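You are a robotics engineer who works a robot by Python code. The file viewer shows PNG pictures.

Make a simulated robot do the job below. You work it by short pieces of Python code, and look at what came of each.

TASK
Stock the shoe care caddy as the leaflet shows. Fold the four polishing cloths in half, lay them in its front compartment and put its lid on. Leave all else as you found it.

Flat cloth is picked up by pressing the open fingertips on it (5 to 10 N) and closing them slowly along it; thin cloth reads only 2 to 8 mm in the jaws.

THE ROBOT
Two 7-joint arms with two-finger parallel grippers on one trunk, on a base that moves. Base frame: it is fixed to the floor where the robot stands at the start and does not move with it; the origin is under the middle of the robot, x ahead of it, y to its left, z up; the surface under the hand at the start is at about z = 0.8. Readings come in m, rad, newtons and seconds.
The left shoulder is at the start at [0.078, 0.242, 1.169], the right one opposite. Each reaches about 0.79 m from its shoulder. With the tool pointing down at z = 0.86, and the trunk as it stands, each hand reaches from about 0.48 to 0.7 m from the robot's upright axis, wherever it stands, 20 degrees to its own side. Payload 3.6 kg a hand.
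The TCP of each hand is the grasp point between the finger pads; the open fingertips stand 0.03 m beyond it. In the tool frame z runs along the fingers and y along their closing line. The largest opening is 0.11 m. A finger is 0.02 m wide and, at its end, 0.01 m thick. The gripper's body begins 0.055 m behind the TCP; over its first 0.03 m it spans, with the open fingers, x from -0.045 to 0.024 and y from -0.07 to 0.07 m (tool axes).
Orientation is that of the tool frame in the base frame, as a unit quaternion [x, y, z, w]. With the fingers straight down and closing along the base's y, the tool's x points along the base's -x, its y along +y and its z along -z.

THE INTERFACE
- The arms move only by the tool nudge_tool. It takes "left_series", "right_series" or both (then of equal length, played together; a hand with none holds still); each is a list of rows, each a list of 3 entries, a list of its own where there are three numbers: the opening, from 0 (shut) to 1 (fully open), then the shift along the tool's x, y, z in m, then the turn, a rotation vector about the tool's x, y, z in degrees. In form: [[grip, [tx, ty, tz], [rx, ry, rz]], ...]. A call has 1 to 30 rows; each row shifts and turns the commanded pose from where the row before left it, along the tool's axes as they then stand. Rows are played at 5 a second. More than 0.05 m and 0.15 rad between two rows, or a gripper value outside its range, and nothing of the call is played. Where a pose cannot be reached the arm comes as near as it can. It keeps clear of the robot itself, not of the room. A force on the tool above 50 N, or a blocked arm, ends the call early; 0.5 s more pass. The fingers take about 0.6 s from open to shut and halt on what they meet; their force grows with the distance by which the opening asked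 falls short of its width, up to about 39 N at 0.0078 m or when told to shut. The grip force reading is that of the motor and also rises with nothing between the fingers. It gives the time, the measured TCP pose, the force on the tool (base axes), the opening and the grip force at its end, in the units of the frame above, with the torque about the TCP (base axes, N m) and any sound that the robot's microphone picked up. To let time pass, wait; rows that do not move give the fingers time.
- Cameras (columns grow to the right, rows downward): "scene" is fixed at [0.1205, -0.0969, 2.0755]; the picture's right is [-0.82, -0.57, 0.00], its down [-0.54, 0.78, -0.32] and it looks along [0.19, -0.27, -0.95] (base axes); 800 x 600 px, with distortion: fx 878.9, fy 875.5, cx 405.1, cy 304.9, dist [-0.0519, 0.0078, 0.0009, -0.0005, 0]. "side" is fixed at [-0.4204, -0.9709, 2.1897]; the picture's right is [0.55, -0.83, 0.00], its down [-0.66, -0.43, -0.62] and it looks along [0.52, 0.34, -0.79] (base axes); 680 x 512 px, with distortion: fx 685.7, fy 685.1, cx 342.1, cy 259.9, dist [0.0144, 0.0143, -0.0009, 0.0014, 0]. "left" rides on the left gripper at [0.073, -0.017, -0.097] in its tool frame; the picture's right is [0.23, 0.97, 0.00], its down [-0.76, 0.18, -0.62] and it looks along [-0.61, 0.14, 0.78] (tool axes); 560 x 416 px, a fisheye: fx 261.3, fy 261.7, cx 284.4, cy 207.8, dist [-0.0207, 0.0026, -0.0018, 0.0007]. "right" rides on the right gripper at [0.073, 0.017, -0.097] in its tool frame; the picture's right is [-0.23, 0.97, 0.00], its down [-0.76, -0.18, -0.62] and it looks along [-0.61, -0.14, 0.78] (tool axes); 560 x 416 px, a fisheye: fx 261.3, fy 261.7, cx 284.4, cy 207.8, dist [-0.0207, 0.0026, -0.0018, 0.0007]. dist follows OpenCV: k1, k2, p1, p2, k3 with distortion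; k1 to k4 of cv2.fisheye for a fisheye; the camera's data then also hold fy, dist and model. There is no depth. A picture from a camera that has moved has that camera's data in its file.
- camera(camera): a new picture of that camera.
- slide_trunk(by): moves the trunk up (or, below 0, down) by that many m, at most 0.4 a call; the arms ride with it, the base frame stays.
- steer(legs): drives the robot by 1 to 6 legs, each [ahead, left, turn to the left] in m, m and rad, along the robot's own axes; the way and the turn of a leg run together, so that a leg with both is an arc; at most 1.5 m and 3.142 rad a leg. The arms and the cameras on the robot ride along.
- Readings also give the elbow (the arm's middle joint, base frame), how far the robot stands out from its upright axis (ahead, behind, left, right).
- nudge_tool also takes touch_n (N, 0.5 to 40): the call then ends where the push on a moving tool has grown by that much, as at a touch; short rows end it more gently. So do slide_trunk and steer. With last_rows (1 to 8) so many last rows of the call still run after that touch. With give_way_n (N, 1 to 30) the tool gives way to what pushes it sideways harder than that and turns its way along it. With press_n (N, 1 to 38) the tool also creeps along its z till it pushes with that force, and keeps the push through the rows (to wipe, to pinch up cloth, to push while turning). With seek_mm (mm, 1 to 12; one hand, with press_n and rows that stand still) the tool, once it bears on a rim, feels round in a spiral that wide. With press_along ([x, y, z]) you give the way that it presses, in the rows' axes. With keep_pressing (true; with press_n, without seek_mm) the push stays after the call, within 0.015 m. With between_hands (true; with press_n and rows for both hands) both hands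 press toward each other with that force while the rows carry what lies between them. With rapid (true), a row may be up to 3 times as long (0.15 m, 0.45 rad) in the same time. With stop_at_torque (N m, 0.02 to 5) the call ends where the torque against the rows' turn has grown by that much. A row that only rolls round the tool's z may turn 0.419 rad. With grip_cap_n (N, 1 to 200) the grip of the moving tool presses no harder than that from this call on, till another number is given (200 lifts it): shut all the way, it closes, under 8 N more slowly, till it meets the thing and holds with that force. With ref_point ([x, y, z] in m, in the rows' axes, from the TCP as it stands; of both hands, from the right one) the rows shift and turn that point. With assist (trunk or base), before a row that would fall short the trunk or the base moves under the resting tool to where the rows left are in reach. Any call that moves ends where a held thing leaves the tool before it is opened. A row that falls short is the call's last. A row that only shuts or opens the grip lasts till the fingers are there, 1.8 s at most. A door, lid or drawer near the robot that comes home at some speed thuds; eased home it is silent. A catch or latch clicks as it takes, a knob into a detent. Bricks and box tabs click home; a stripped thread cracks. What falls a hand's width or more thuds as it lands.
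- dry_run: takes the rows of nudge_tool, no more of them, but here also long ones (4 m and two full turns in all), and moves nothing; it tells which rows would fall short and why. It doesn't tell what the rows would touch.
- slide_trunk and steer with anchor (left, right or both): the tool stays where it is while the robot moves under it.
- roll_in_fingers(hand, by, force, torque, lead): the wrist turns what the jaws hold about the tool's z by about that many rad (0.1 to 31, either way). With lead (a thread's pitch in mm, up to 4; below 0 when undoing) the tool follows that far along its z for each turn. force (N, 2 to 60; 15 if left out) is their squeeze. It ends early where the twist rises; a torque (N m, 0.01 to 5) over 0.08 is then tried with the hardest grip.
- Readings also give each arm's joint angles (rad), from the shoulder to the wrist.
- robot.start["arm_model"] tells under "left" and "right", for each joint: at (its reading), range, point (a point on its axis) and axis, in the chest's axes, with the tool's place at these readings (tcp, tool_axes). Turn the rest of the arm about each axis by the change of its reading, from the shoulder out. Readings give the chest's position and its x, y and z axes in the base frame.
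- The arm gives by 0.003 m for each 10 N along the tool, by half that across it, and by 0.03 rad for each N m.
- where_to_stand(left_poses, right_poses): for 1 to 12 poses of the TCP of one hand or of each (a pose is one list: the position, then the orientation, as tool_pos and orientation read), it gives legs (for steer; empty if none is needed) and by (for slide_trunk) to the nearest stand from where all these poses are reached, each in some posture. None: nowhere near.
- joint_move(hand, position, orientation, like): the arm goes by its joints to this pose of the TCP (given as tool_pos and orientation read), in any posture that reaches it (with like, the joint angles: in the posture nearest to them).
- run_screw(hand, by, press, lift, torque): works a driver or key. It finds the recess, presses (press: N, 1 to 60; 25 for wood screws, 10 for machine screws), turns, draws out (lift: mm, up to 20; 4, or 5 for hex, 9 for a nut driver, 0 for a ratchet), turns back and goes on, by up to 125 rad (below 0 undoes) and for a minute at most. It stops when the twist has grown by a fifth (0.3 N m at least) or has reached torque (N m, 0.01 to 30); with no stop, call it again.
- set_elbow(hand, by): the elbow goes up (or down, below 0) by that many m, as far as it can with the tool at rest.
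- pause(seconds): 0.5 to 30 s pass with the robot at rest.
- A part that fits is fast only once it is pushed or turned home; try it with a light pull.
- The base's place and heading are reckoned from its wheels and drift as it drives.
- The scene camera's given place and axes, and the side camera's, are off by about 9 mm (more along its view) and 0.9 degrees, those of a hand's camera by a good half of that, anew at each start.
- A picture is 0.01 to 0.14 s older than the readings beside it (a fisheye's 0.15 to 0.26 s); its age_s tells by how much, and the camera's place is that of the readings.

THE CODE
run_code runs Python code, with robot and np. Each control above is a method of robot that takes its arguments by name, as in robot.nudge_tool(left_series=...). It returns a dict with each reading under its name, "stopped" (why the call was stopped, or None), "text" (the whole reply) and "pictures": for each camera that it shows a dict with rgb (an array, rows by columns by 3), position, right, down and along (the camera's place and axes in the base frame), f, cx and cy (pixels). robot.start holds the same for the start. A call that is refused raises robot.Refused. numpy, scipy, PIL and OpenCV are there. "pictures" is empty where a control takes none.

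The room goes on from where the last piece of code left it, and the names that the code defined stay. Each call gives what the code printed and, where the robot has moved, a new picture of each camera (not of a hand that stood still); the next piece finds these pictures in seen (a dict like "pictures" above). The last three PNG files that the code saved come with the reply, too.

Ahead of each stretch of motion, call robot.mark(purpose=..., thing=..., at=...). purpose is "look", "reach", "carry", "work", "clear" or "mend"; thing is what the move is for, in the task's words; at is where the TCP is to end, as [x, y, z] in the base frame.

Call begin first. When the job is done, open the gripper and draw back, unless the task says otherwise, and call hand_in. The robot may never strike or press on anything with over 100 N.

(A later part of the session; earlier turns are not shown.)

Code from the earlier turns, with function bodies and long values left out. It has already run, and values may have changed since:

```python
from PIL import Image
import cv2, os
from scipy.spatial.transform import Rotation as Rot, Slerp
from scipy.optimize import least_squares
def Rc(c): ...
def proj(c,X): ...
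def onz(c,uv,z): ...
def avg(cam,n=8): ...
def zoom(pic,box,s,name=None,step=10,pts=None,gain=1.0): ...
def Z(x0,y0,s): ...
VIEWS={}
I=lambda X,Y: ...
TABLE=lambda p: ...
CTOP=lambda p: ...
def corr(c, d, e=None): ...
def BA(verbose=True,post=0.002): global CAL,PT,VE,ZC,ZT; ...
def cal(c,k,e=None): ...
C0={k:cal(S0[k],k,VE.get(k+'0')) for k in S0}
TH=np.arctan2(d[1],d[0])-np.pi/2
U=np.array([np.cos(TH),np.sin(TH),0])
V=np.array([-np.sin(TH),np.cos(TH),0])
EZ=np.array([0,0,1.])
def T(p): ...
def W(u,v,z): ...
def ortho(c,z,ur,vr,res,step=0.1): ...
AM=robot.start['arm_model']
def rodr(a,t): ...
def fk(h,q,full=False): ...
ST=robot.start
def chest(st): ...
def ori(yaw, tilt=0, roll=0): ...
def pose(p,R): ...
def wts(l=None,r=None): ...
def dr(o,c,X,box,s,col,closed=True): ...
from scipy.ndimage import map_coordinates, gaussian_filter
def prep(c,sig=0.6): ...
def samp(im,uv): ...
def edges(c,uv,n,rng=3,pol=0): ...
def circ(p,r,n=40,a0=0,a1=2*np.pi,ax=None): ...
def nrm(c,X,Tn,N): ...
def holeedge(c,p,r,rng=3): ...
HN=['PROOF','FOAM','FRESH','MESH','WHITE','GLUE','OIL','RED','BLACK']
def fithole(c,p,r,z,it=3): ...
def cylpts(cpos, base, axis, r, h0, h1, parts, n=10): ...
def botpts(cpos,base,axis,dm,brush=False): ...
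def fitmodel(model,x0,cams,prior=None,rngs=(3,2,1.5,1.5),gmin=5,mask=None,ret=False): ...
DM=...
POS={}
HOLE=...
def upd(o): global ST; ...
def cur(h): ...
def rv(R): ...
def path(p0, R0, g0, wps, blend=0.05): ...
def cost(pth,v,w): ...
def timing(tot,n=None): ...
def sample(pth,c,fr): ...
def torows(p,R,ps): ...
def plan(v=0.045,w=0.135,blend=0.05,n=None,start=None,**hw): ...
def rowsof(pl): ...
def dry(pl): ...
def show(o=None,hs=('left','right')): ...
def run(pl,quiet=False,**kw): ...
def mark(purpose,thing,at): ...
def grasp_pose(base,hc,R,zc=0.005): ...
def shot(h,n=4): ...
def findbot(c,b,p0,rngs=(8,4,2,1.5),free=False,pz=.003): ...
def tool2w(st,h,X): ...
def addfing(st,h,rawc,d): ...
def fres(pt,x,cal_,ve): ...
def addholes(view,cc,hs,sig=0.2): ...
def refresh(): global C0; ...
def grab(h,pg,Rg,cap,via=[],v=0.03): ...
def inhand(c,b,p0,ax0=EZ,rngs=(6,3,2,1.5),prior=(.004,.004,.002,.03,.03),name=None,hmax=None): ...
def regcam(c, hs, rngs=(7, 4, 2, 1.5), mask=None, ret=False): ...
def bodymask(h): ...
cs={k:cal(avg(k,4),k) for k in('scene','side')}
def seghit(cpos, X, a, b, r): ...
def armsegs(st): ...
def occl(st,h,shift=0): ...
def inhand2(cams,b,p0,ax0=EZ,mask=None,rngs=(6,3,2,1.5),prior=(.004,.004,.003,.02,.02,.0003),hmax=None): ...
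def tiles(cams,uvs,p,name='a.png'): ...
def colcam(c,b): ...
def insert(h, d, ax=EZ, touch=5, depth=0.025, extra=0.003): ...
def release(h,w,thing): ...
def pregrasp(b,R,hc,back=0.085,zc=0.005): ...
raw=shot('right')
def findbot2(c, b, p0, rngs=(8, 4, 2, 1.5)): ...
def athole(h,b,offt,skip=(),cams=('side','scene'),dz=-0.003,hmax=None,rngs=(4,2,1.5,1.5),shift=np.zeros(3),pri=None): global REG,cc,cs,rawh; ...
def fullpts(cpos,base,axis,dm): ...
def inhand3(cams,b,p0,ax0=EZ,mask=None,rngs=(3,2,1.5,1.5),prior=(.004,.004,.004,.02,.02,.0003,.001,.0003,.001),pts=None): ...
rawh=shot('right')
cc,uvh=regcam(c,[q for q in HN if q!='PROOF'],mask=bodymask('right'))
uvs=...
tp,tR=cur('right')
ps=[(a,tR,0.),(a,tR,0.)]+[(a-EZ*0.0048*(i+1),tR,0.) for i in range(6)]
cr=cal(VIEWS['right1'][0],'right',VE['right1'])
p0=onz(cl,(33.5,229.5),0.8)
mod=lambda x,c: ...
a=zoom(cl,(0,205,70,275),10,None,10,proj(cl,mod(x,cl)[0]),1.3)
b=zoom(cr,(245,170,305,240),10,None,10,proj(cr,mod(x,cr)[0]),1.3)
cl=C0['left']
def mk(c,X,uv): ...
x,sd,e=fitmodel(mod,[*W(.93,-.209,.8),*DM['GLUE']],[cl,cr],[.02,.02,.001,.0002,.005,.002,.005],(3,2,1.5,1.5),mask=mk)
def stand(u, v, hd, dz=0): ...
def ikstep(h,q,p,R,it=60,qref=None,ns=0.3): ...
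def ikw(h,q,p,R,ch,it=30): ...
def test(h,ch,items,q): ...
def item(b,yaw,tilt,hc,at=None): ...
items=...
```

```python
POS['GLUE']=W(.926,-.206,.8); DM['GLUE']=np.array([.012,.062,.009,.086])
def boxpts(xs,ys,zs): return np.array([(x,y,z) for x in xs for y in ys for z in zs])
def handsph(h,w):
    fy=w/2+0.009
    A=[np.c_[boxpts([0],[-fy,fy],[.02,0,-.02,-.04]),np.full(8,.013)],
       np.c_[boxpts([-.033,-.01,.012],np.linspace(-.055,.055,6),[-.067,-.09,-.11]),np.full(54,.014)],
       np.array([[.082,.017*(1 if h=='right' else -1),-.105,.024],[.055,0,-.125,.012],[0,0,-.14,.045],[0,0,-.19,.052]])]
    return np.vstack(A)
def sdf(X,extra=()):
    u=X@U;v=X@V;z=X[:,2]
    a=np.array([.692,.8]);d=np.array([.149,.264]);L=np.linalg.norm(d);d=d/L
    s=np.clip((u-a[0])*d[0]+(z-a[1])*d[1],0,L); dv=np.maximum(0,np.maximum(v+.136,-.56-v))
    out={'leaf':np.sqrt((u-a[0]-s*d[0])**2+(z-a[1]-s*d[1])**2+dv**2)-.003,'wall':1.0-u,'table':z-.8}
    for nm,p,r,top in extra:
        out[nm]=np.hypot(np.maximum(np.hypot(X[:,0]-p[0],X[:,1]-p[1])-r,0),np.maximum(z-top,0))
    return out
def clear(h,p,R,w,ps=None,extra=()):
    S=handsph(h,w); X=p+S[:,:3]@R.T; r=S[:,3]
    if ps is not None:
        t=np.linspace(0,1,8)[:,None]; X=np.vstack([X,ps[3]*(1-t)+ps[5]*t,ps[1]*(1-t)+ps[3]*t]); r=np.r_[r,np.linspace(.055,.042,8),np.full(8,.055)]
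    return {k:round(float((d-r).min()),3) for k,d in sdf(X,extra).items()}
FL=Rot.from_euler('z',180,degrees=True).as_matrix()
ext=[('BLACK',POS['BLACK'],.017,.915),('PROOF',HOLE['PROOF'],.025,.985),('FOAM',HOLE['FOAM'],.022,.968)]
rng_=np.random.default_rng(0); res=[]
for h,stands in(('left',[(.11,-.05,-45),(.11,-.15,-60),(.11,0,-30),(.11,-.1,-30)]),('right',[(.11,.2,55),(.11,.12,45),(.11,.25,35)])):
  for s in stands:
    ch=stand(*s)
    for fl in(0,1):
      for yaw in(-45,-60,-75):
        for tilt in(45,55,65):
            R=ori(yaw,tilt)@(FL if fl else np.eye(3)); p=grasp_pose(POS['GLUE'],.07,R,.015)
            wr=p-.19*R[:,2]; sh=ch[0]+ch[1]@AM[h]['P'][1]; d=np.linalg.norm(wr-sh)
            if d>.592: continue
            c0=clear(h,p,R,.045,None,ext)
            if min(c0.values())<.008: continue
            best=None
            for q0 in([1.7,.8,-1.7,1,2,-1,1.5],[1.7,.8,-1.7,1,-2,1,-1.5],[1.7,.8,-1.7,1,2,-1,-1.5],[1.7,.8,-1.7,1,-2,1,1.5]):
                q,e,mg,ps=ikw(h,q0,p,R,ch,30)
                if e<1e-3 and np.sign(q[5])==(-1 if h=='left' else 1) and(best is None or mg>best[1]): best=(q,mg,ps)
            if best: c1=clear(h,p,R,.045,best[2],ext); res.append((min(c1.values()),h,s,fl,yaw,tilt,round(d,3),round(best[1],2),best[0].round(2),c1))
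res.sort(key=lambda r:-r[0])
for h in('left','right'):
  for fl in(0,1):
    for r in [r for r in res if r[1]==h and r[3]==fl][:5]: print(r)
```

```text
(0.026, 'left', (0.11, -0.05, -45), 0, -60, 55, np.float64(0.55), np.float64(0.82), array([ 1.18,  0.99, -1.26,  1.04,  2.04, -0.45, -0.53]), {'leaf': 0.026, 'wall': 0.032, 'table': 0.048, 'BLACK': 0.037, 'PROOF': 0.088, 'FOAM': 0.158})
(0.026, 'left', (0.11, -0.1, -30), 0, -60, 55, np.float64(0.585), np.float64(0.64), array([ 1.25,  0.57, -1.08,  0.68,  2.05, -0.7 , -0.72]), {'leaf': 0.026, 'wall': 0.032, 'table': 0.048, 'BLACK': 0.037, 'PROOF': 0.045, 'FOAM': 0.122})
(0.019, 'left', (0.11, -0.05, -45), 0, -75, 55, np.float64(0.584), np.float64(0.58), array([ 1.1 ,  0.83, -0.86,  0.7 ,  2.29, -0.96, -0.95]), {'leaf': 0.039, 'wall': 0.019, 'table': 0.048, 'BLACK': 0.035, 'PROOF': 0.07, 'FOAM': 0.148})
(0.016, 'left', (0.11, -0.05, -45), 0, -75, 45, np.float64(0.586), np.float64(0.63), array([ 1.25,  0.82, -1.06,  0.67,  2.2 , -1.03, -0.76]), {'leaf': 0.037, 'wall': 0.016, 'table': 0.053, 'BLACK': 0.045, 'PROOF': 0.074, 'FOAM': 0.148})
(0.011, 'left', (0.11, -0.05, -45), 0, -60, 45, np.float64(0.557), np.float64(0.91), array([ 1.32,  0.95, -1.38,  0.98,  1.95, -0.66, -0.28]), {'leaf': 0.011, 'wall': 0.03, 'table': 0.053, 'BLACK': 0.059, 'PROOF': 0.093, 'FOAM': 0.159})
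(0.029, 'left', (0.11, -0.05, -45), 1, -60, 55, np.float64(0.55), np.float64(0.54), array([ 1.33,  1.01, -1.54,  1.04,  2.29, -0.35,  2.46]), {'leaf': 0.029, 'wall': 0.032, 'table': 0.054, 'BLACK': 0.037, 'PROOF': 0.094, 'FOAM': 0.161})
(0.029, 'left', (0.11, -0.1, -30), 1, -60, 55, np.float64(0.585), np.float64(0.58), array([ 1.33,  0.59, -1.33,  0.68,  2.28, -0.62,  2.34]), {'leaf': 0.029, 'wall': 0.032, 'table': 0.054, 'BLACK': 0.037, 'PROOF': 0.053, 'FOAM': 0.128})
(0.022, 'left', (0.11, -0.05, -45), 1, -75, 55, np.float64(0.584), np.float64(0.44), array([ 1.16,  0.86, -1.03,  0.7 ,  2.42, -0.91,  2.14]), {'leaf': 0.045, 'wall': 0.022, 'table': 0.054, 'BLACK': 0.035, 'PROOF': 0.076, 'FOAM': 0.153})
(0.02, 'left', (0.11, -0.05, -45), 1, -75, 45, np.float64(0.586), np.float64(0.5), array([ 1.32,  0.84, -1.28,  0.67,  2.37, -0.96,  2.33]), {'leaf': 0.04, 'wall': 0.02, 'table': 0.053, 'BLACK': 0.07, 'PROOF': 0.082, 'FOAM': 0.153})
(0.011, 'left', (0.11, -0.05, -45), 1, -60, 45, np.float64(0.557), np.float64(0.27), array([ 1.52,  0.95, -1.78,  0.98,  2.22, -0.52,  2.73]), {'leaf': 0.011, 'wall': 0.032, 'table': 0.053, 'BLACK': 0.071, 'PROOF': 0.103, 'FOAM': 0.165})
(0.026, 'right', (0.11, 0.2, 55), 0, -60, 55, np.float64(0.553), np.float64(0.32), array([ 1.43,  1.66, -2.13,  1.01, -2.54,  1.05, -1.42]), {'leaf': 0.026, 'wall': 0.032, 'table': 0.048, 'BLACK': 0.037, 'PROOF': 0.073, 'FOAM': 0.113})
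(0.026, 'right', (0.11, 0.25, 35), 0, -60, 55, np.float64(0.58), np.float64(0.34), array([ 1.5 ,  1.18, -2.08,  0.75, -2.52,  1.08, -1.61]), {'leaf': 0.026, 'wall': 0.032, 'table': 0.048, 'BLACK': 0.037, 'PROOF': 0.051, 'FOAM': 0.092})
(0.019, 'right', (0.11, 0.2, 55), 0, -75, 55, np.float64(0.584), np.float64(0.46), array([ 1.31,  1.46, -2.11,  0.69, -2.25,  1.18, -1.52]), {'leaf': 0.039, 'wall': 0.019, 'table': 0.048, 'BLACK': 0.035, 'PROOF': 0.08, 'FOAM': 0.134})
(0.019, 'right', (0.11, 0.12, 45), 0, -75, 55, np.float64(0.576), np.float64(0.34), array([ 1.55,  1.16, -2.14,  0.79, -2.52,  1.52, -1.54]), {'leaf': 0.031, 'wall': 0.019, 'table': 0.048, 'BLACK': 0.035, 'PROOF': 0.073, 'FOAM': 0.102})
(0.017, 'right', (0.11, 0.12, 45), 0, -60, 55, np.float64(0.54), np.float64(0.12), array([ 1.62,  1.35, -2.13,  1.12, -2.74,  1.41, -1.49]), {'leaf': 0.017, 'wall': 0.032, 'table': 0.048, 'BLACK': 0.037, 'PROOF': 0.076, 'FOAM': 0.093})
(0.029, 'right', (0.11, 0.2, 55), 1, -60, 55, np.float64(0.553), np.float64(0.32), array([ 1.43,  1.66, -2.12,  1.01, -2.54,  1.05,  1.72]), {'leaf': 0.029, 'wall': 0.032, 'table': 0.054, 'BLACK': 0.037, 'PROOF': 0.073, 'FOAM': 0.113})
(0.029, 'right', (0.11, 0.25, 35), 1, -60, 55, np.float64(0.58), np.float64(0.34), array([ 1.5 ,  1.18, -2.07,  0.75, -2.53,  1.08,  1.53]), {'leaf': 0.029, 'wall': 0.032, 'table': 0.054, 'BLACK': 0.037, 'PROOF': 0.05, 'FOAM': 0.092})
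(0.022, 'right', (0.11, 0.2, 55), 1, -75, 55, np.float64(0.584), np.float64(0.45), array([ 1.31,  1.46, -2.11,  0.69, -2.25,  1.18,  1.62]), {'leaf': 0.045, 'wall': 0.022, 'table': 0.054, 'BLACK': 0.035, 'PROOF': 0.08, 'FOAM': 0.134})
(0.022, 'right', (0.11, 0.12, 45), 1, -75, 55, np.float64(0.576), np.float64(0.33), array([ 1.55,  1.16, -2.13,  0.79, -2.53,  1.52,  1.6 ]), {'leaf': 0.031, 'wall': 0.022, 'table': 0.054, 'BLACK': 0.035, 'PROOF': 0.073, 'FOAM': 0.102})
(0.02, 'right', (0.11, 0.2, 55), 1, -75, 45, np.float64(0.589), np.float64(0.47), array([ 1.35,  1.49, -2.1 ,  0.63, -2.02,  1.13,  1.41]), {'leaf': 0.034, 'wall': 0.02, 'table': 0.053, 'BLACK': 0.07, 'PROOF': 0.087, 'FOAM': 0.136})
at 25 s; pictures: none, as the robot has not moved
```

```python
HD=25.0
def relori(yaw,tilt,hd): return ori(yaw+hd,tilt)
pL=np.array([0.42,0.36,1.07]); RL=relori(-15,50,25)
tp,tR=cur('right')
plL=plan(start={'right':(tp,tR,0.06)},left=[(np.array([0.44,0.15,1.05]),None,None),(pL,RL,0.06)],right=[(tp-tR[:,2]*0.105,tR,0.058)],blend=0.1)
q=ST['left_joint angles']
for p,R,g in plL['left'][::3]+[plL['left'][-1]]:
    q,e,mg,ps=ikw('left',q,p,R,chest(ST)); print(q.round(2),round(e,4),round(mg,2),ps[3].round(2))
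dry(plL)
```

```text
[ 1.8   0.13 -1.6   1.76  2.2  -1.87  2.21] 0.0 0.53 [0.39 0.25 1.19]
[ 1.89  0.52 -1.6   2.13  2.03 -1.83  2.12] 0.0 0.38 [0.36 0.37 1.21]
[ 1.83  1.02 -1.48  2.42  1.79 -1.75  1.8 ] 0.0 0.09 [0.26 0.49 1.19]
[ 1.65  1.63 -1.35  2.51  1.51 -1.22  1.11] 0.0 0.01 [0.09 0.55 1.17]
[ 1.62  1.8  -1.37  2.46  1.49 -0.96  0.82] 0.0 0.05 [0.03 0.55 1.18]
every row is in reach
at 25 s; pictures: scene, side
```

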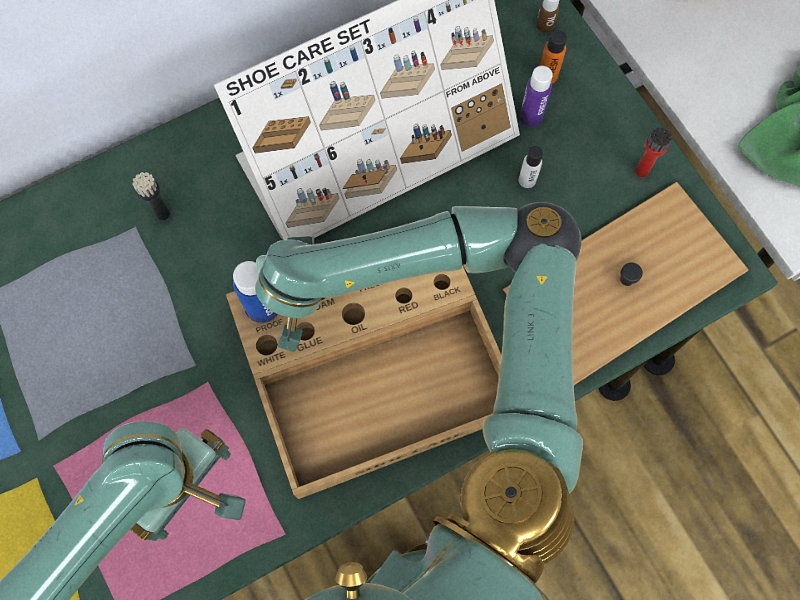

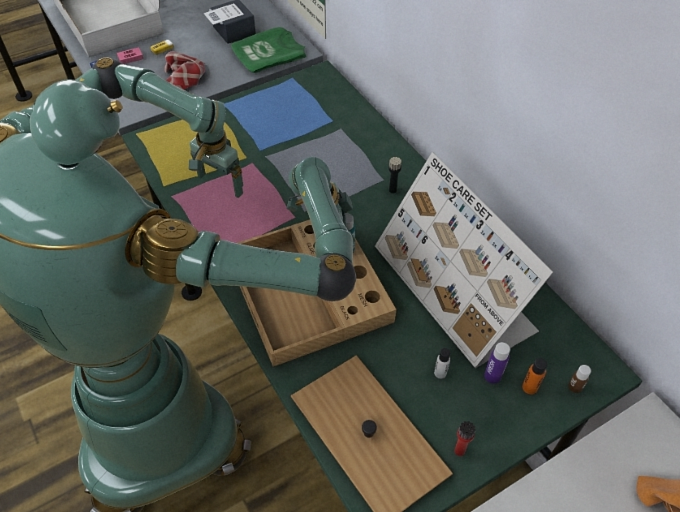

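```python
pL=np.array([0.47,0.42,1.07])
release('right',0.058,'FOAM bottle'); tp,tR=cur('right')
mark('clear','FOAM bottle',tp-tR[:,2]*0.105)
o=run(plan(left=[(np.array([0.47,0.15,1.05]),None,None),(pL,RL,0.06)],right=[(tp-tR[:,2]*0.105,tR,0.056)],blend=0.1))
S2={k:cal(avg(k,8),k) for k in('scene','side')}
def base(): return np.array(ST['robot x, y, heading'],float)
def legto(u,v,hd=None):
    x,y,a=base(); d=W(u,v,0)[:2]-[x,y]; da=0 if hd is None else (TH+np.radians(hd)-a)
    dl=np.array([np.cos(a)*d[0]+np.sin(a)*d[1],-np.sin(a)*d[0]+np.cos(a)*d[1]])
    if abs(da)>1e-3:
        s_,c_=np.sin(da)/da,(1-np.cos(da))/da; dl=np.linalg.solve([[s_,-c_],[c_,s_]],dl)
    return [float(dl[0]),float(dl[1]),float(da)]
def drive(legs,**kw):
    o=upd(robot.steer(legs=legs,**kw)); show(o); x,y,a=base(); print(' base',T([x,y,0]),np.degrees(a-TH).round(2),o['chest position'],o['stands out']); return o
Rg=ori(-10,25); hc=DM['FRESH'][1]+0.014; pg,pre=pregrasp('FRESH',Rg,hc,0.075,0.02)
mark('reach','FRESH bottle',pg)
o=drive([legto(.095,-.30)])
```

```text
t 29.5 stopped: None
  | left joints allow a turn about the tool's z of: [3.491, -2.443]
  | right joints allow a turn about the tool's z of: [5.236, -1.047]
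  left T [0.2487 0.5785 1.0705] F [-0.1, 0.4, 0.7] Tq [0.01, 0.1, -0.06] w 0.0601 gf 0.0 elb [-0.183  0.524  1.19 ] q [1.344, 1.752, -1.138, 2.175, 1.665, -0.831, 0.492]
  right T [ 0.5573 -0.1191  1.0397] F [-0.5, -0.3, 0.2] Tq [0.05, -0.05, 0.03] w 0.0552 gf 0.1 elb [ 0.428 -0.368  1.183] q [1.826, 1.143, -1.518, 2.18, -2.7, 2.26, -2.098]
  err left [-0.0002 -0.0006  0.0005] [-0.27 -0.1   0.01]
  err right [-0.0002  0.0007  0.0003] [ 0.03 -0.14  0.13]
t 32.0 stopped: None
  left T [0.344  0.2848 1.0702] F [-0.4, 0.6, 0.9] Tq [0.0, 0.1, -0.06] w 0.0601 gf 0.0 elb [-0.088  0.232  1.19 ] q [1.344, 1.751, -1.138, 2.175, 1.663, -0.831, 0.492]
  right T [ 0.6487 -0.4152  1.0401] F [-0.1, -0.2, 0.5] Tq [0.05, 0.0, 0.01] w 0.0552 gf 0.0 elb [ 0.518 -0.663  1.183] q [1.826, 1.145, -1.518, 2.18, -2.7, 2.26, -2.1]
 base [ 0.0927 -0.2905  0.    ] 24.68 [0.0191, -0.3044, 1.1704] [0.51, 0.29, 0.62, 0.58]
at 32 s; pictures: scene, right, left, side
```

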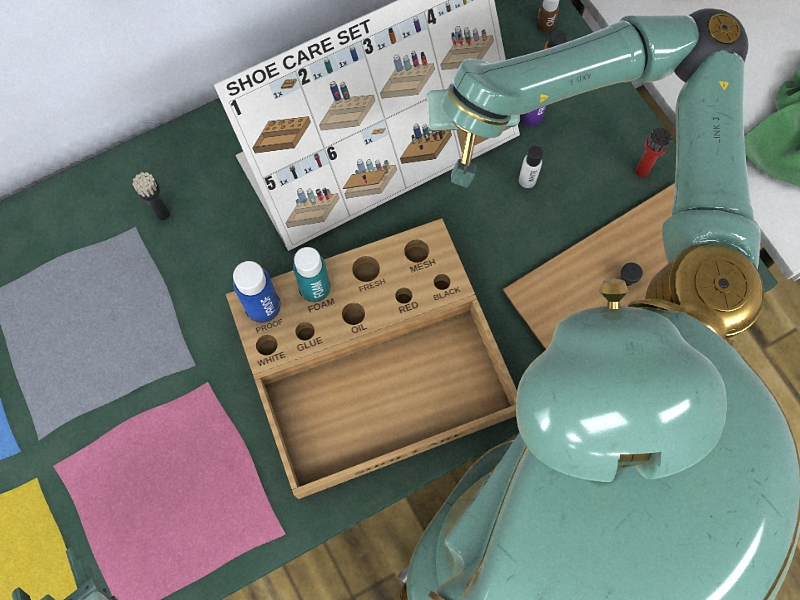

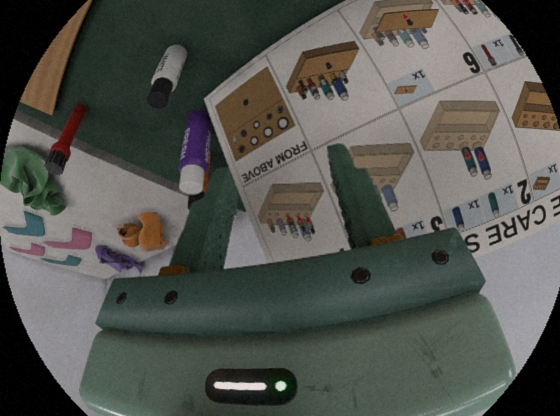

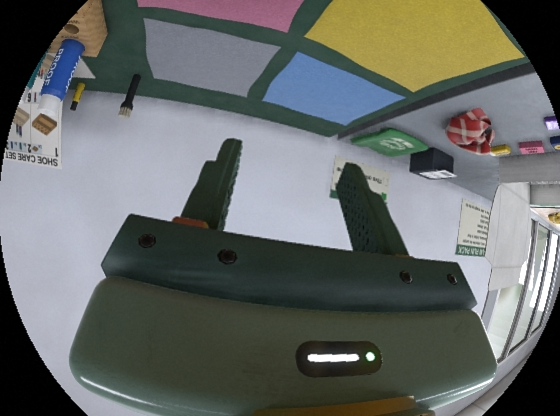

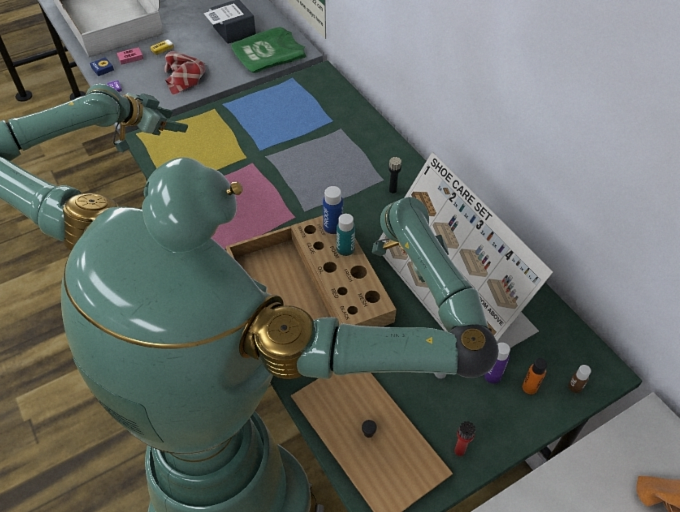

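```python
DM['FOAM'][0]=.0214
for b,r in dict(FRESH=.0185,MESH=.0165,WHITE=.0135,OIL=.015,RED=.0105,BLACK=.0105).items(): DM[b][0]=r
c=cal(shot('right'),'right')
x,uv=findbot2(c,'WHITE',POS['WHITE']); x2,uv2=findbot2(c,'FRESH',POS['FRESH'])
zoom(c,(20,20,260,220),3,'a.png',20,np.vstack([uv,uv2]),1.3)
```

```text
WHITE [-0.004   0.0039  0.001 ] [0.0142 0.0684 0.0106 0.0942] [0.0002 0.0013 0.0022] 0.13
  WHITE [-0.0046  0.0059  0.0044] [0.0141 0.0676 0.0104 0.0931] [0.0002 0.0012 0.0019] 0.12
  FRESH [-0.005  0.004  0.001] [0.0188 0.0984 0.0152 0.1234] [0.0003 0.002  0.0021] 0.14
  FRESH [-0.0065  0.0064  0.0041] [0.0187 0.0974 0.0151 0.1221] [0.0002 0.0017 0.0017] 0.13
at 32 s; pictures: a.png
```

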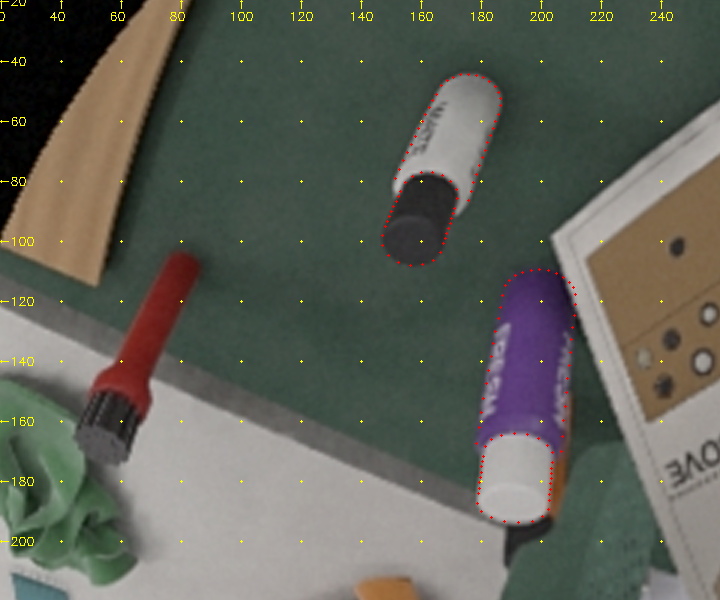

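```python
OFF=W(-.005,.004,0)
Rg=ori(-10,25); hc=DM['FRESH'][1]+0.017; pg,pre=pregrasp('FRESH',Rg,hc,0.06,0.02)
o=run(plan(right=[(pre+OFF+[0,0,0.025]-.012*U,None,None),(pre+OFF,Rg,0.05)]))
def regobj(c,bs,h,rngs=(6,3,2,1.5),prior=(.005,.005,.003,.008,.008,.008),off=None):
    off=OFF if off is None else off
    def mk(x):
        cc=dict(c); dR=Rot.from_rotvec(x[3:]).as_matrix(); cc['position']=c['position']-off+x[:3]; cc['right'],cc['down'],cc['along']=Rc(c)@dR.T; return cc
    x=np.zeros(6); prep(c)
    Xs=[botpts(c['position']-off,POS[b],EZ,DM[b],b in('RED','BLACK')) for b in bs]; X,N,Tn=[np.vstack([q[i] for q in Xs]) for i in range(3)]
    own=np.concatenate([[b]*len(q[0]) for b,q in zip(bs,Xs)]); vis=np.ones(len(X),bool)
    for b in bs: vis&=~(seghit(c['position']-off,X,POS[b]+EZ*.01,POS[b]+EZ*(DM[b][3]-.01),DM[b][0]+.002)&(own!=b))
    tp,tR=cur(h); w=ST[h+'_gripper_width']
    for sg in(-1,1): vis&=~seghit(c['position']-off,X,tp-off+tR@[0,sg*(w/2+.006),.022],tp-off+tR@[0,sg*(w/2+.01),-.05],.014)
    for rng in rngs:
        cc=mk(x); uv,n=nrm(cc,X,Tn,N); e,g=edges(cc,uv,n,rng); ok=(g>5)&vis&bodymask(h)(uv)&(np.hypot(uv[:,0]-c['cx'],uv[:,1]-c['cy'])<272)
        f=lambda x:np.r_[((((proj(mk(x),X)-e)*n).sum(1)))[ok]/0.5,x/np.array(prior)]
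        s=least_squares(f,x,loss='cauchy',f_scale=max(1,rng/2),x_scale=0.001); x=s.x
    cc=mk(x); dR=Rc(cc).T@Rc(c); tt=cc['position']+dR@(tp-c['position'])
    print(' told-true TCP',T(tp-tt),'rot',np.degrees(x[3:]).round(2),'sd',np.sqrt(np.diag(np.linalg.inv(s.jac.T@s.jac)))[:3],'med',round(np.median(np.abs(s.fun))*.5,2),ok.sum())
    return cc,(lambda p: c['position']+dR.T@(p-cc['position'])),dR,proj(cc,X)[ok]
def look(h,b,others,off=None):
    global raw,c,cc,dRg
    raw=shot(h); c=cal(raw,h); cc,w2t,dRg,uv=regobj(c,[b]+others,h,off=off)
    x,uv2=findbot2(cc,b,POS[b],(3,2,1.5))
    m=proj(cc,POS[b]+EZ*.05)[0]; zoom(cc,(m[0]-150,max(0,m[1]-110),m[0]+150,max(0,m[1]-110)+230),3,'a.png',0,uv,1.3)
    return w2t
w2t=look('right','FRESH',['MESH','OIL','WHITE','RED'])
```

```text
t 33.9 stopped: None
  | right joints allow a turn about the tool's z of: [5.585, -0.524]
  right T [ 0.6754 -0.5859  0.9865] F [-0.3, -0.2, 0.2] Tq [0.02, -0.03, 0.01] w 0.0523 gf 0.1 elb [ 0.385 -0.77   1.169] q [1.67, 1.7, -1.543, 2.124, -2.428, 1.571, -2.525]
  err right [-0.0001 -0.001  -0.0004] [-0.04 -0.03  0.17]
 told-true TCP [-0.0021  0.0006  0.0053] rot [-0.57 -0.09  0.17] sd [0.0006 0.0005 0.0006] med 0.26 107
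  FRESH [ 0.0017 -0.0006 -0.0004] [0.0194 0.0957 0.0154 0.1203] [0.0008 0.0008 0.0018] 0.12
  FRESH [-0.0003  0.      0.003 ] [0.0191 0.0944 0.0152 0.116 ] [0.001  0.001  0.0022] 0.13
at 34 s; pictures: scene, right, side, a.png
```

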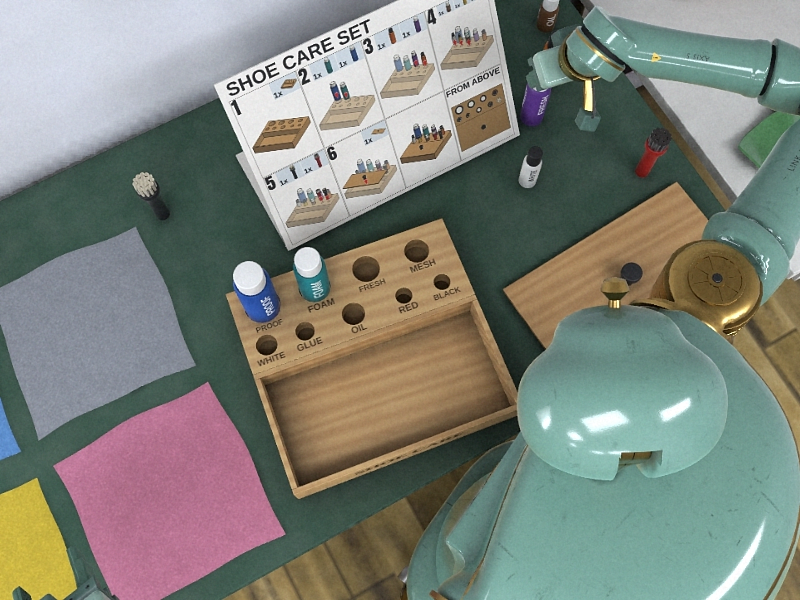

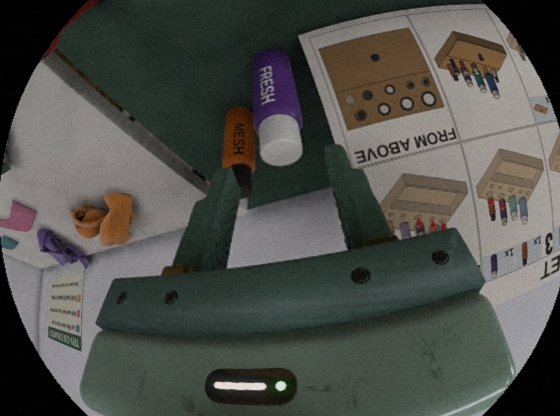

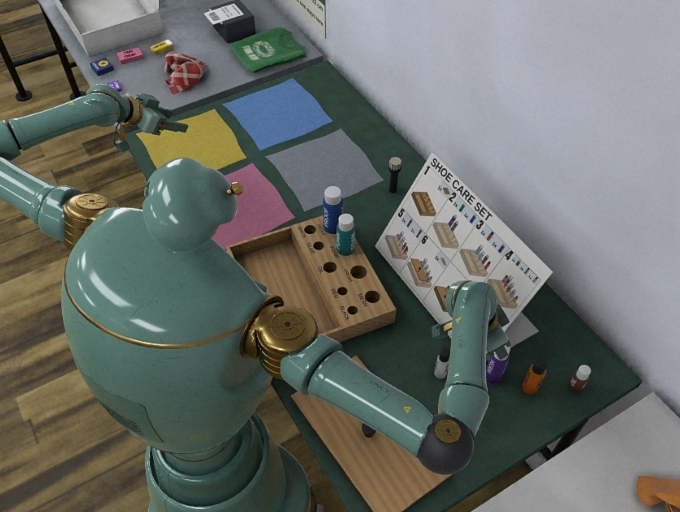

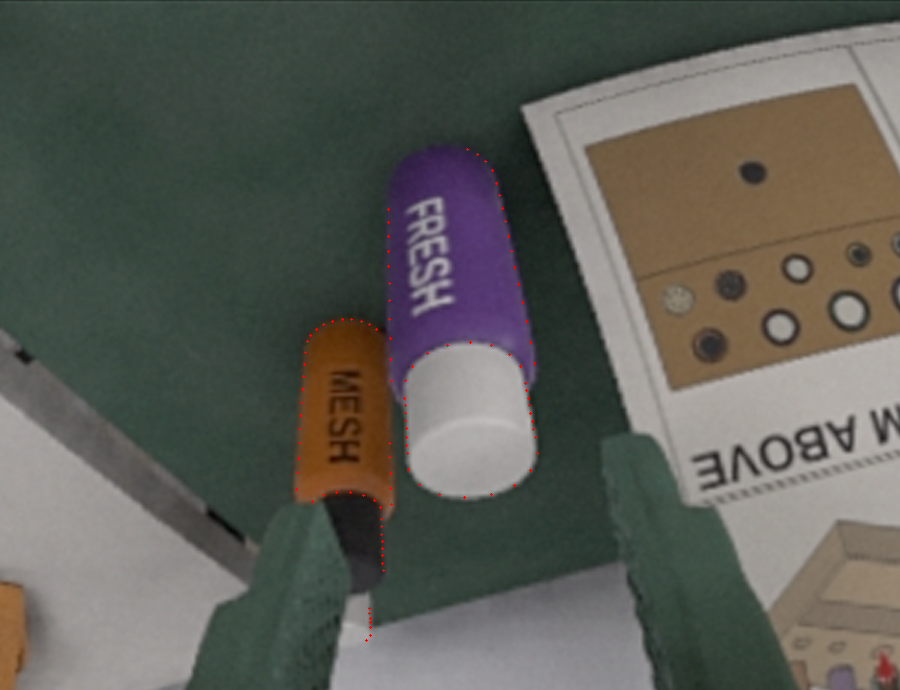

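```python
def carry(h,b,Rh,lift=0.095,via=None,hz=0.014,offh=None,blend=[0.05,0.04]):
    global offt
    tp,tR=cur(h); offt=tR.T@(bt-tp); offh=OFF+EZ*.004 if offh is None else offh
    hov=HOLE[b]+offh+EZ*hz-Rh@offt
    via=via or [(hov+[0,0,0.025]-0.01*U-0.03*V,None,None)]
    pl=plan(**{h:[(tp+[0,0,lift]-0.015*U,tR,None)]+via+[(hov,Rh,None)]},blend=blend)
    mark('carry',NAME[b],hov-EZ*(hz+.026)); return run(pl)
NAME={b:b+(' brush' if b in('RED','BLACK') else ' bottle') for b in HN}
bt=w2t(POS['FRESH']); Rt=dRg.T@Rg; pg=w2t(grasp_pose(POS['FRESH'],hc,Rg,0.02))
o=grab('right',pg,Rt,20); print(o['right_gripper_width'])
assert 0.026<o['right_gripper_width']<0.033
DM['FRESH'][0]=.0187
dRh=Rot.from_rotvec(np.radians([-.7,.1,.25])).as_matrix()
o=carry('right','FRESH',dRh.T@ori(-15,25))
def athole(h,b,skip=(),cams=('side','scene'),off=None,hmax=None,rngs=(4,2,1.5,1.5),pri=(.004,.004,.004,.012,.012,.0001),p0=None,new=True):
    global cc,cs,rawh,REG,uvh,al,uvs
    off=OFF if off is None else off
    if new: rawh=shot(h,6); cs={k:cal(avg(k,4),k) for k in cams}
    c=cal(rawh,h); c0=dict(c); c['position']=c['position']-off
    cc,uvh=regcam(c,[q for q in HN if q not in skip],mask=bodymask(h))
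    dR=Rc(cc).T@Rc(c); tp,tR=cur(h); t2w=lambda p:cc['position']+dR@(p-c0['position']); REG=(dR,t2w(tp)-tp)
    p0=t2w(tp+tR@offt) if p0 is None else HOLE[b]+p0
    print(' told-true TCP',T(-REG[1]),'expected base',T(t2w(tp+tR@offt)-HOLE[b]))
    al=[cc]+list(cs.values()); m=occl(ST,h,REG[1])
    for cm in([cc],al):
        p,ax,uvs=inhand2([colcam(q,b) for q in cm],b,p0,mask=m,rngs=rngs,hmax=hmax,prior=pri); print(len(cm),'col',T(p-HOLE[b]),T(ax))
        p,ax,uvs=inhand2(cm,b,p,mask=m,rngs=(1.5,1.5,1.5),hmax=hmax,prior=pri); print(len(cm),'   ',T(p-HOLE[b]),T(ax))
    uvs[0]=np.vstack([uvs[0],uvh]); tiles(al,uvs,p); return p-HOLE[b],ax
d,ax=athole('right','FRESH',skip=['PROOF','FOAM'],hmax=.085)
```

```text
t 36.8 stopped: None
  | right joints allow a turn about the tool's z of: [5.411, -0.524]
  right T [ 0.7034 -0.5926  0.9372] F [0.1, 0.2, 1.0] Tq [0.08, -0.08, 0.02] w 0.0286 gf 18.7 elb [ 0.405 -0.761  1.164] q [1.588, 1.628, -1.62, 1.979, -2.402, 1.365, -2.442]
  err right [ 0.0003 -0.0002 -0.0004] [ 0.28 -0.1  -0.36]
0.0286
t 39.9 stopped: None
  | right joints allow a turn about the tool's z of: [4.887, -1.571]
  right T [ 0.5732 -0.2143  1.0035] F [-0.2, -0.1, -0.9] Tq [0.02, -0.01, 0.01] w 0.0286 gf 19.5 elb [ 0.574 -0.472  1.209] q [1.89, 0.489, -1.714, 2.025, -2.546, 2.108, -1.653]
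  err right [-0.0014  0.0005 -0.0015] [-0.32  0.14  0.28]
 reg shift [-0.0045  0.0016 -0.0042] rot [-0.55 -0.25  0.62] med 0.16 n 144
 told-true TCP [-0.0014  0.0018  0.0031] expected base [-0.0039  0.0011  0.0134]
 dr -0.0000 sd [0.0006 0.0007 0.0015 0.0059 0.0063 0.0001] e 0.15
1 col [ 0.0007 -0.0015  0.0056] [-0.0483  0.0281  0.9984]
 dr -0.0000 sd [0.0006 0.0007 0.0016 0.0082 0.008  0.0001] e 0.19
1     [ 0.0009 -0.0015  0.0054] [-0.0605  0.0309  0.9977]
 dr -0.0000 sd [0.0004 0.0004 0.0009 0.0056 0.0058 0.0001] e 0.16
3 col [ 0.0002 -0.0014  0.0064] [-0.0358  0.0232  0.9991]
 dr 0.0002 sd [0.0006 0.0007 0.0016 0.0068 0.0071 0.0001] e 0.23
3     [ 0.0027 -0.0022  0.0024] [-0.07   0.034  0.997]
at 40 s; pictures: scene, right, side, a.png
```

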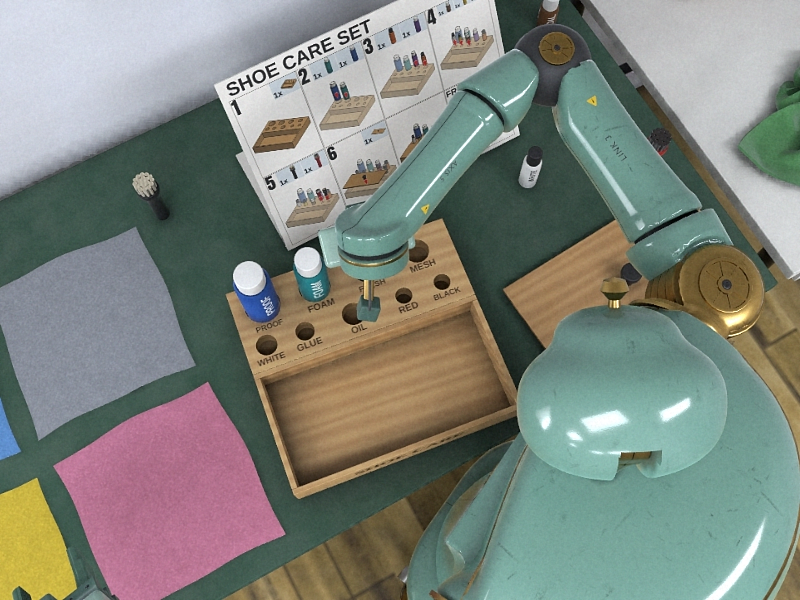

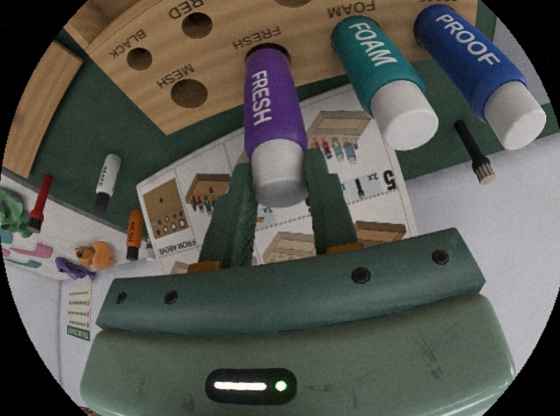

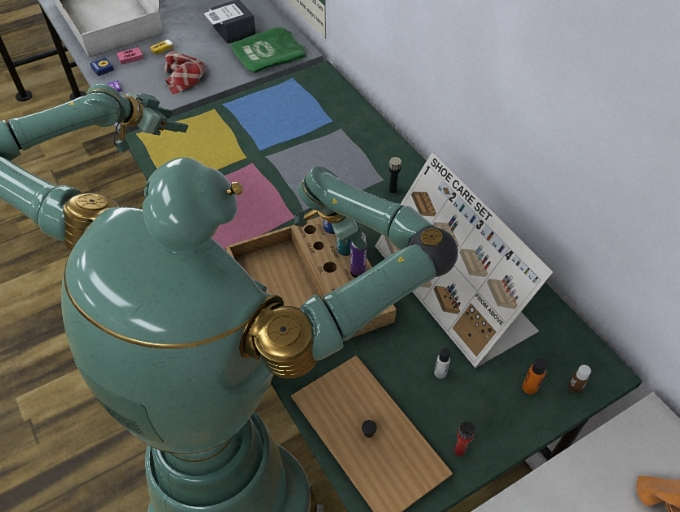

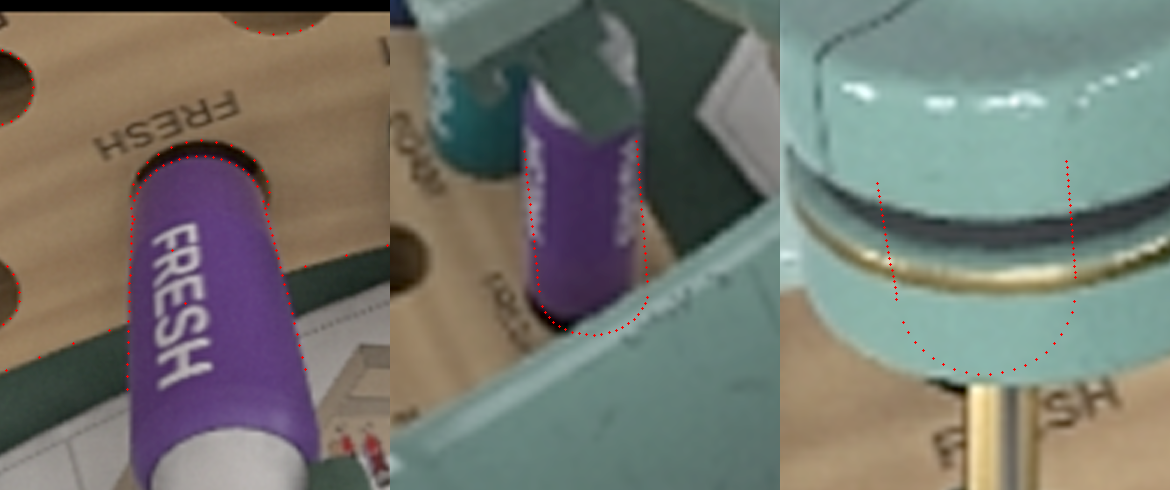

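```python
def armcol(c):
    f=gaussian_filter(c['rgb'].astype(float),(.7,.7,0)); m=(f[...,1]-f[...,0]>12)&(f[...,1]>f[...,2]-4)&(f[...,1]>62)
    return cv2.dilate(m.astype(np.uint8),np.ones((3,3),np.uint8))>0
def cmask(h):
    def m(c,X,uv):
        if c['model']=='fisheye': return bodymask(h)(uv)
        A=armcol(c); i=np.clip(np.round(uv).astype(int),0,[A.shape[1]-1,A.shape[0]-1]); return ~A[i[:,1],i[:,0]]
    return m
al=[cc,cs['side']]
for z0,u0 in((.009,-.0015),(.013,-.003)):
    p,ax,uvs=inhand2([colcam(q,'FRESH') for q in al],'FRESH',HOLE['FRESH']+W(u0,0,z0),mask=cmask('right'),rngs=(2,1.5,1.5),hmax=.085,prior=(.004,.004,.004,.012,.012,.0005)); print(T(p-HOLE['FRESH']),T(ax))
    p,ax,uvs=inhand3(al,'FRESH',p,mask=cmask('right'),rngs=(3,2,1.5,1.5)); print(' full',T(p-HOLE['FRESH']),T(ax))
def two(al,uvs,p):
    m=proj(al[0],p+EZ*.07)[0]; a=zoom(al[0],(m[0]-55,m[1]-85,m[0]+55,m[1]+115),4,None,0,uvs[0],1.3)[:790]
    m=proj(al[1],p+EZ*.04)[0]; b=zoom(al[1],(m[0]-20,m[1]-33,m[0]+20,m[1]+34),12,None,0,uvs[1],1.4)[:790]
    Image.fromarray(np.hstack([a,b])).save('a.png')
two(al,uvs,p)
```

```text
dr -0.0001 sd [0.0002 0.0002 0.0004 0.0037 0.0038 0.0001] e 0.17
[-0.0015 -0.0006  0.0095] [-0.0154  0.015   0.9998]
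 ddm [ 0.0001 -0.0017 -0.0005  0.0004] sd [0.0002 0.0002 0.0005 0.002  0.0021] e 0.23
 full [-0.0026 -0.0003  0.0118] [0.015  0.0032 0.9999]
 dr -0.0002 sd [0.0002 0.0002 0.0004 0.0037 0.0038 0.    ] e 0.17
[-0.0016 -0.0006  0.0095] [-0.0156  0.0152  0.9998]
 ddm [ 0.0001 -0.0018 -0.0005  0.0003] sd [0.0002 0.0002 0.0005 0.002  0.0021] e 0.23
 full [-0.0026 -0.0003  0.0118] [0.0153 0.0031 0.9999]
at 40 s; pictures: a.png
```

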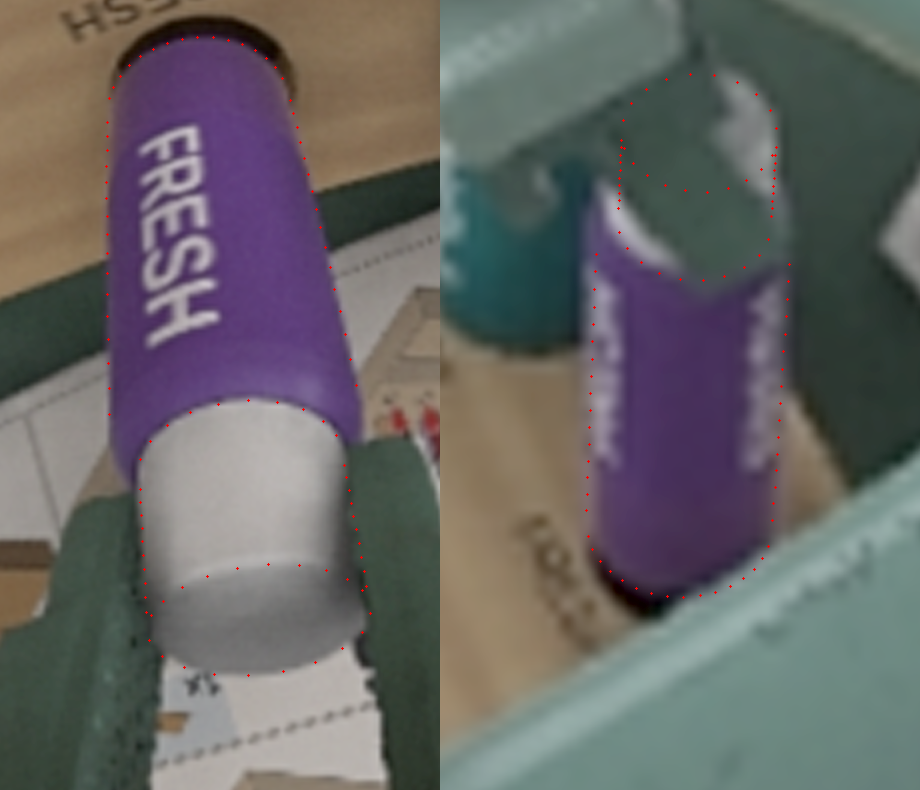

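```python
def insert2(h,d,touch=4,depth=0.0265,extra=0.003,gap=0.003):
    tp,tR=cur(h); a=tp-[d[0],d[1],0]-EZ*max(d[2]-gap,0)
    o=run({h:[(tp+(a-tp)*[.8,.8,.5],tR,0.),(a,tR,0.)]},quiet=True,touch_n=touch)
    t2,R2=cur(h); foot=lambda p,R:p+R@offt; e=foot(t2,R2)-foot(a,tR); print(' stage 1 foot err',T(e),o['stopped'])
    if o['stopped']: return o
    a2=t2-[e[0],e[1],0] if np.hypot(*e[:2])>0.0004 else t2.copy(); a2[2]=t2[2]-0.0008
    zb=tp[2]-d[2]-depth-extra; n=int(np.ceil((a2[2]-zb)/0.005))
    ps=[(a2,R2,0.)]+[(a2+EZ*(zb-a2[2])*(i+1)/n,R2,0.) for i in range(n)]
    o=run({h:ps},touch_n=touch); print(' base now',round(d[2]+cur(h)[0][2]-tp[2],4),'from the top'); return o
o=insert2('right',W(-.002,-.0004,.0105))
```

```text
stage 1 foot err [ 0.0008 -0.0007  0.0002] None
t 43.4 stopped: stopped in row 8 (right hand): the force on the tool changed by as much as was asked; the commanded pose now lies on the row's line, as far along as the tool got
  | right joints allow a turn about the tool's z of: [4.712, -1.745]
  | stopped in row 8 (right hand): the force on the tool changed by as much as was asked; the commanded pose now lies on the row's line, as far along as the tool got
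  right T [ 0.5749 -0.2128  0.9668] F [-0.2, 0.0, -1.0] Tq [0.02, -0.01, 0.01] w 0.0286 gf 19.1 elb [ 0.576 -0.467  1.196] q [1.848, 0.475, -1.792, 2.011, -2.559, 2.004, -1.567]
  err right [-0.0003  0.0011  0.0033] [0. 0. 0.]
 base now -0.0262 from the top
at 43 s; pictures: scene, right, side
```

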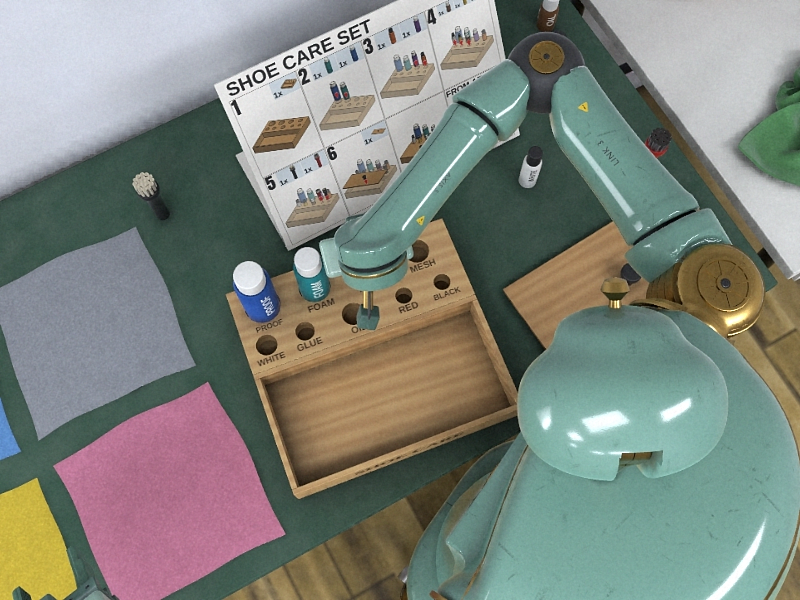

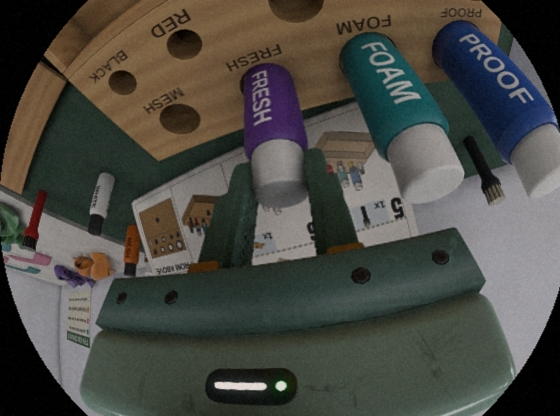

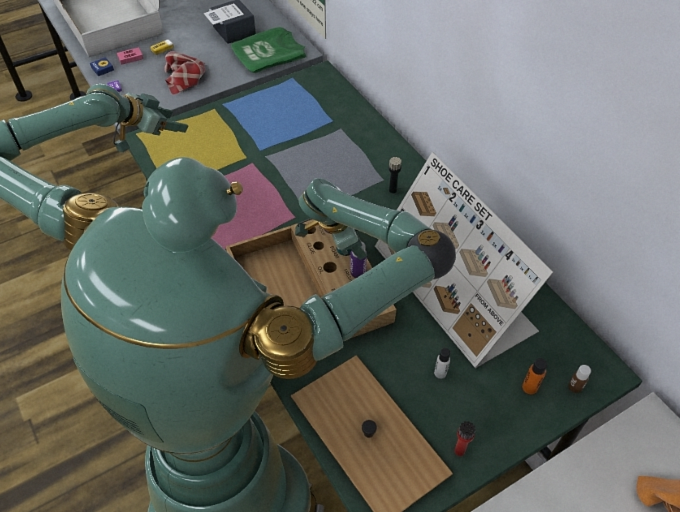

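```python
IN=['PROOF','FOAM','FRESH']
def obst(skip=()):
    return [(b,HOLE[b] if b in IN else POS[b],max(DM[b][0],DM[b][2]),(ZC-.026 if b in IN else .8)+DM[b][3]) for b in HN if b not in skip]
def check(pl,skip=(),off=None):
    off=OFF if off is None else off; ex=obst(skip); out={}
    for h in pl:
        q=ST[h+'_joint angles']; mn={}; mg_=9; em=0
        for p,R,g in pl[h]:
            q,e,mg,ps=ikw(h,q,p,R,chest(ST),14); mg_=min(mg_,mg); em=max(em,e)
            for k,v in clear(h,p-off,R,max(g,.02),ps-off,ex).items(): mn[k]=min(mn.get(k,9),v)
        print(' check',h,len(pl[h]),'rows; near',{k:v for k,v in mn.items() if v<.04},'ik err %.4f margin %.2f'%(em,mg_)); out[h]=min(mn.values())
    return min(out.values())
OFF=W(-.002,.0015,.004)
def tonext(h,prev,wrel,b,R,hc,w,zc=0.02,back=0.06,up=0.06,via=None,go=True):
    global pg,pre
    pg,pre=pregrasp(b,R,hc,back,zc); pre=pre+OFF; tp,tR=cur(h)
    wps=[(tp-tR[:,2]*up,tR,wrel)]+(via or [(pre+[0,0,0.03]-.025*U,None,None)])+[(pre,R,w)]
    pl=plan(start={h:(tp,tR,wrel)},blend=[0.03]+[0.05]*(len(wps)-2),**{h:wps}); m=check(pl,skip=[prev])
    if not go or m<0.008: return pl
    release(h,wrel,NAME[prev]); mark('reach',NAME[b],pg+OFF); return run(pl)
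Rg=ori(-15,25); hc=DM['MESH'][1]+0.017
o=tonext('right','FRESH',0.046,'MESH',dRh.T@Rg,hc,0.046)
w2t=look('right','MESH',['OIL','WHITE','RED'])
```

```text
check right 14 rows; near {'FOAM': 0.01, 'MESH': 0.038} ik err 0.0000 margin 0.20
t 47.2 stopped: None
  | right joints allow a turn about the tool's z of: [5.76, -0.349]
  right T [ 0.7308 -0.6512  0.9749] F [-0.1, 0.0, 0.5] Tq [0.01, 0.01, 0.0] w 0.0464 gf 0.1 elb [ 0.397 -0.765  1.16 ] q [1.976, 1.66, -1.859, 1.803, -2.358, 1.478, -2.658]
  err right [-0.0014 -0.0007 -0.0012] [-0.01 -0.02 -0.27]
 told-true TCP [-0.0029 -0.0001  0.0035] rot [-0.44  0.28  0.26] sd [0.0006 0.0005 0.0007] med 0.29 99
  MESH [ 0.0013 -0.0005 -0.0002] [0.0173 0.0814 0.0131 0.1073] [0.0008 0.0008 0.0018] 0.16
  MESH [-0.0013  0.0006  0.0044] [0.017  0.0798 0.0129 0.1102] [0.0008 0.0009 0.0019] 0.18
at 47 s; pictures: scene, right, side, a.png
```

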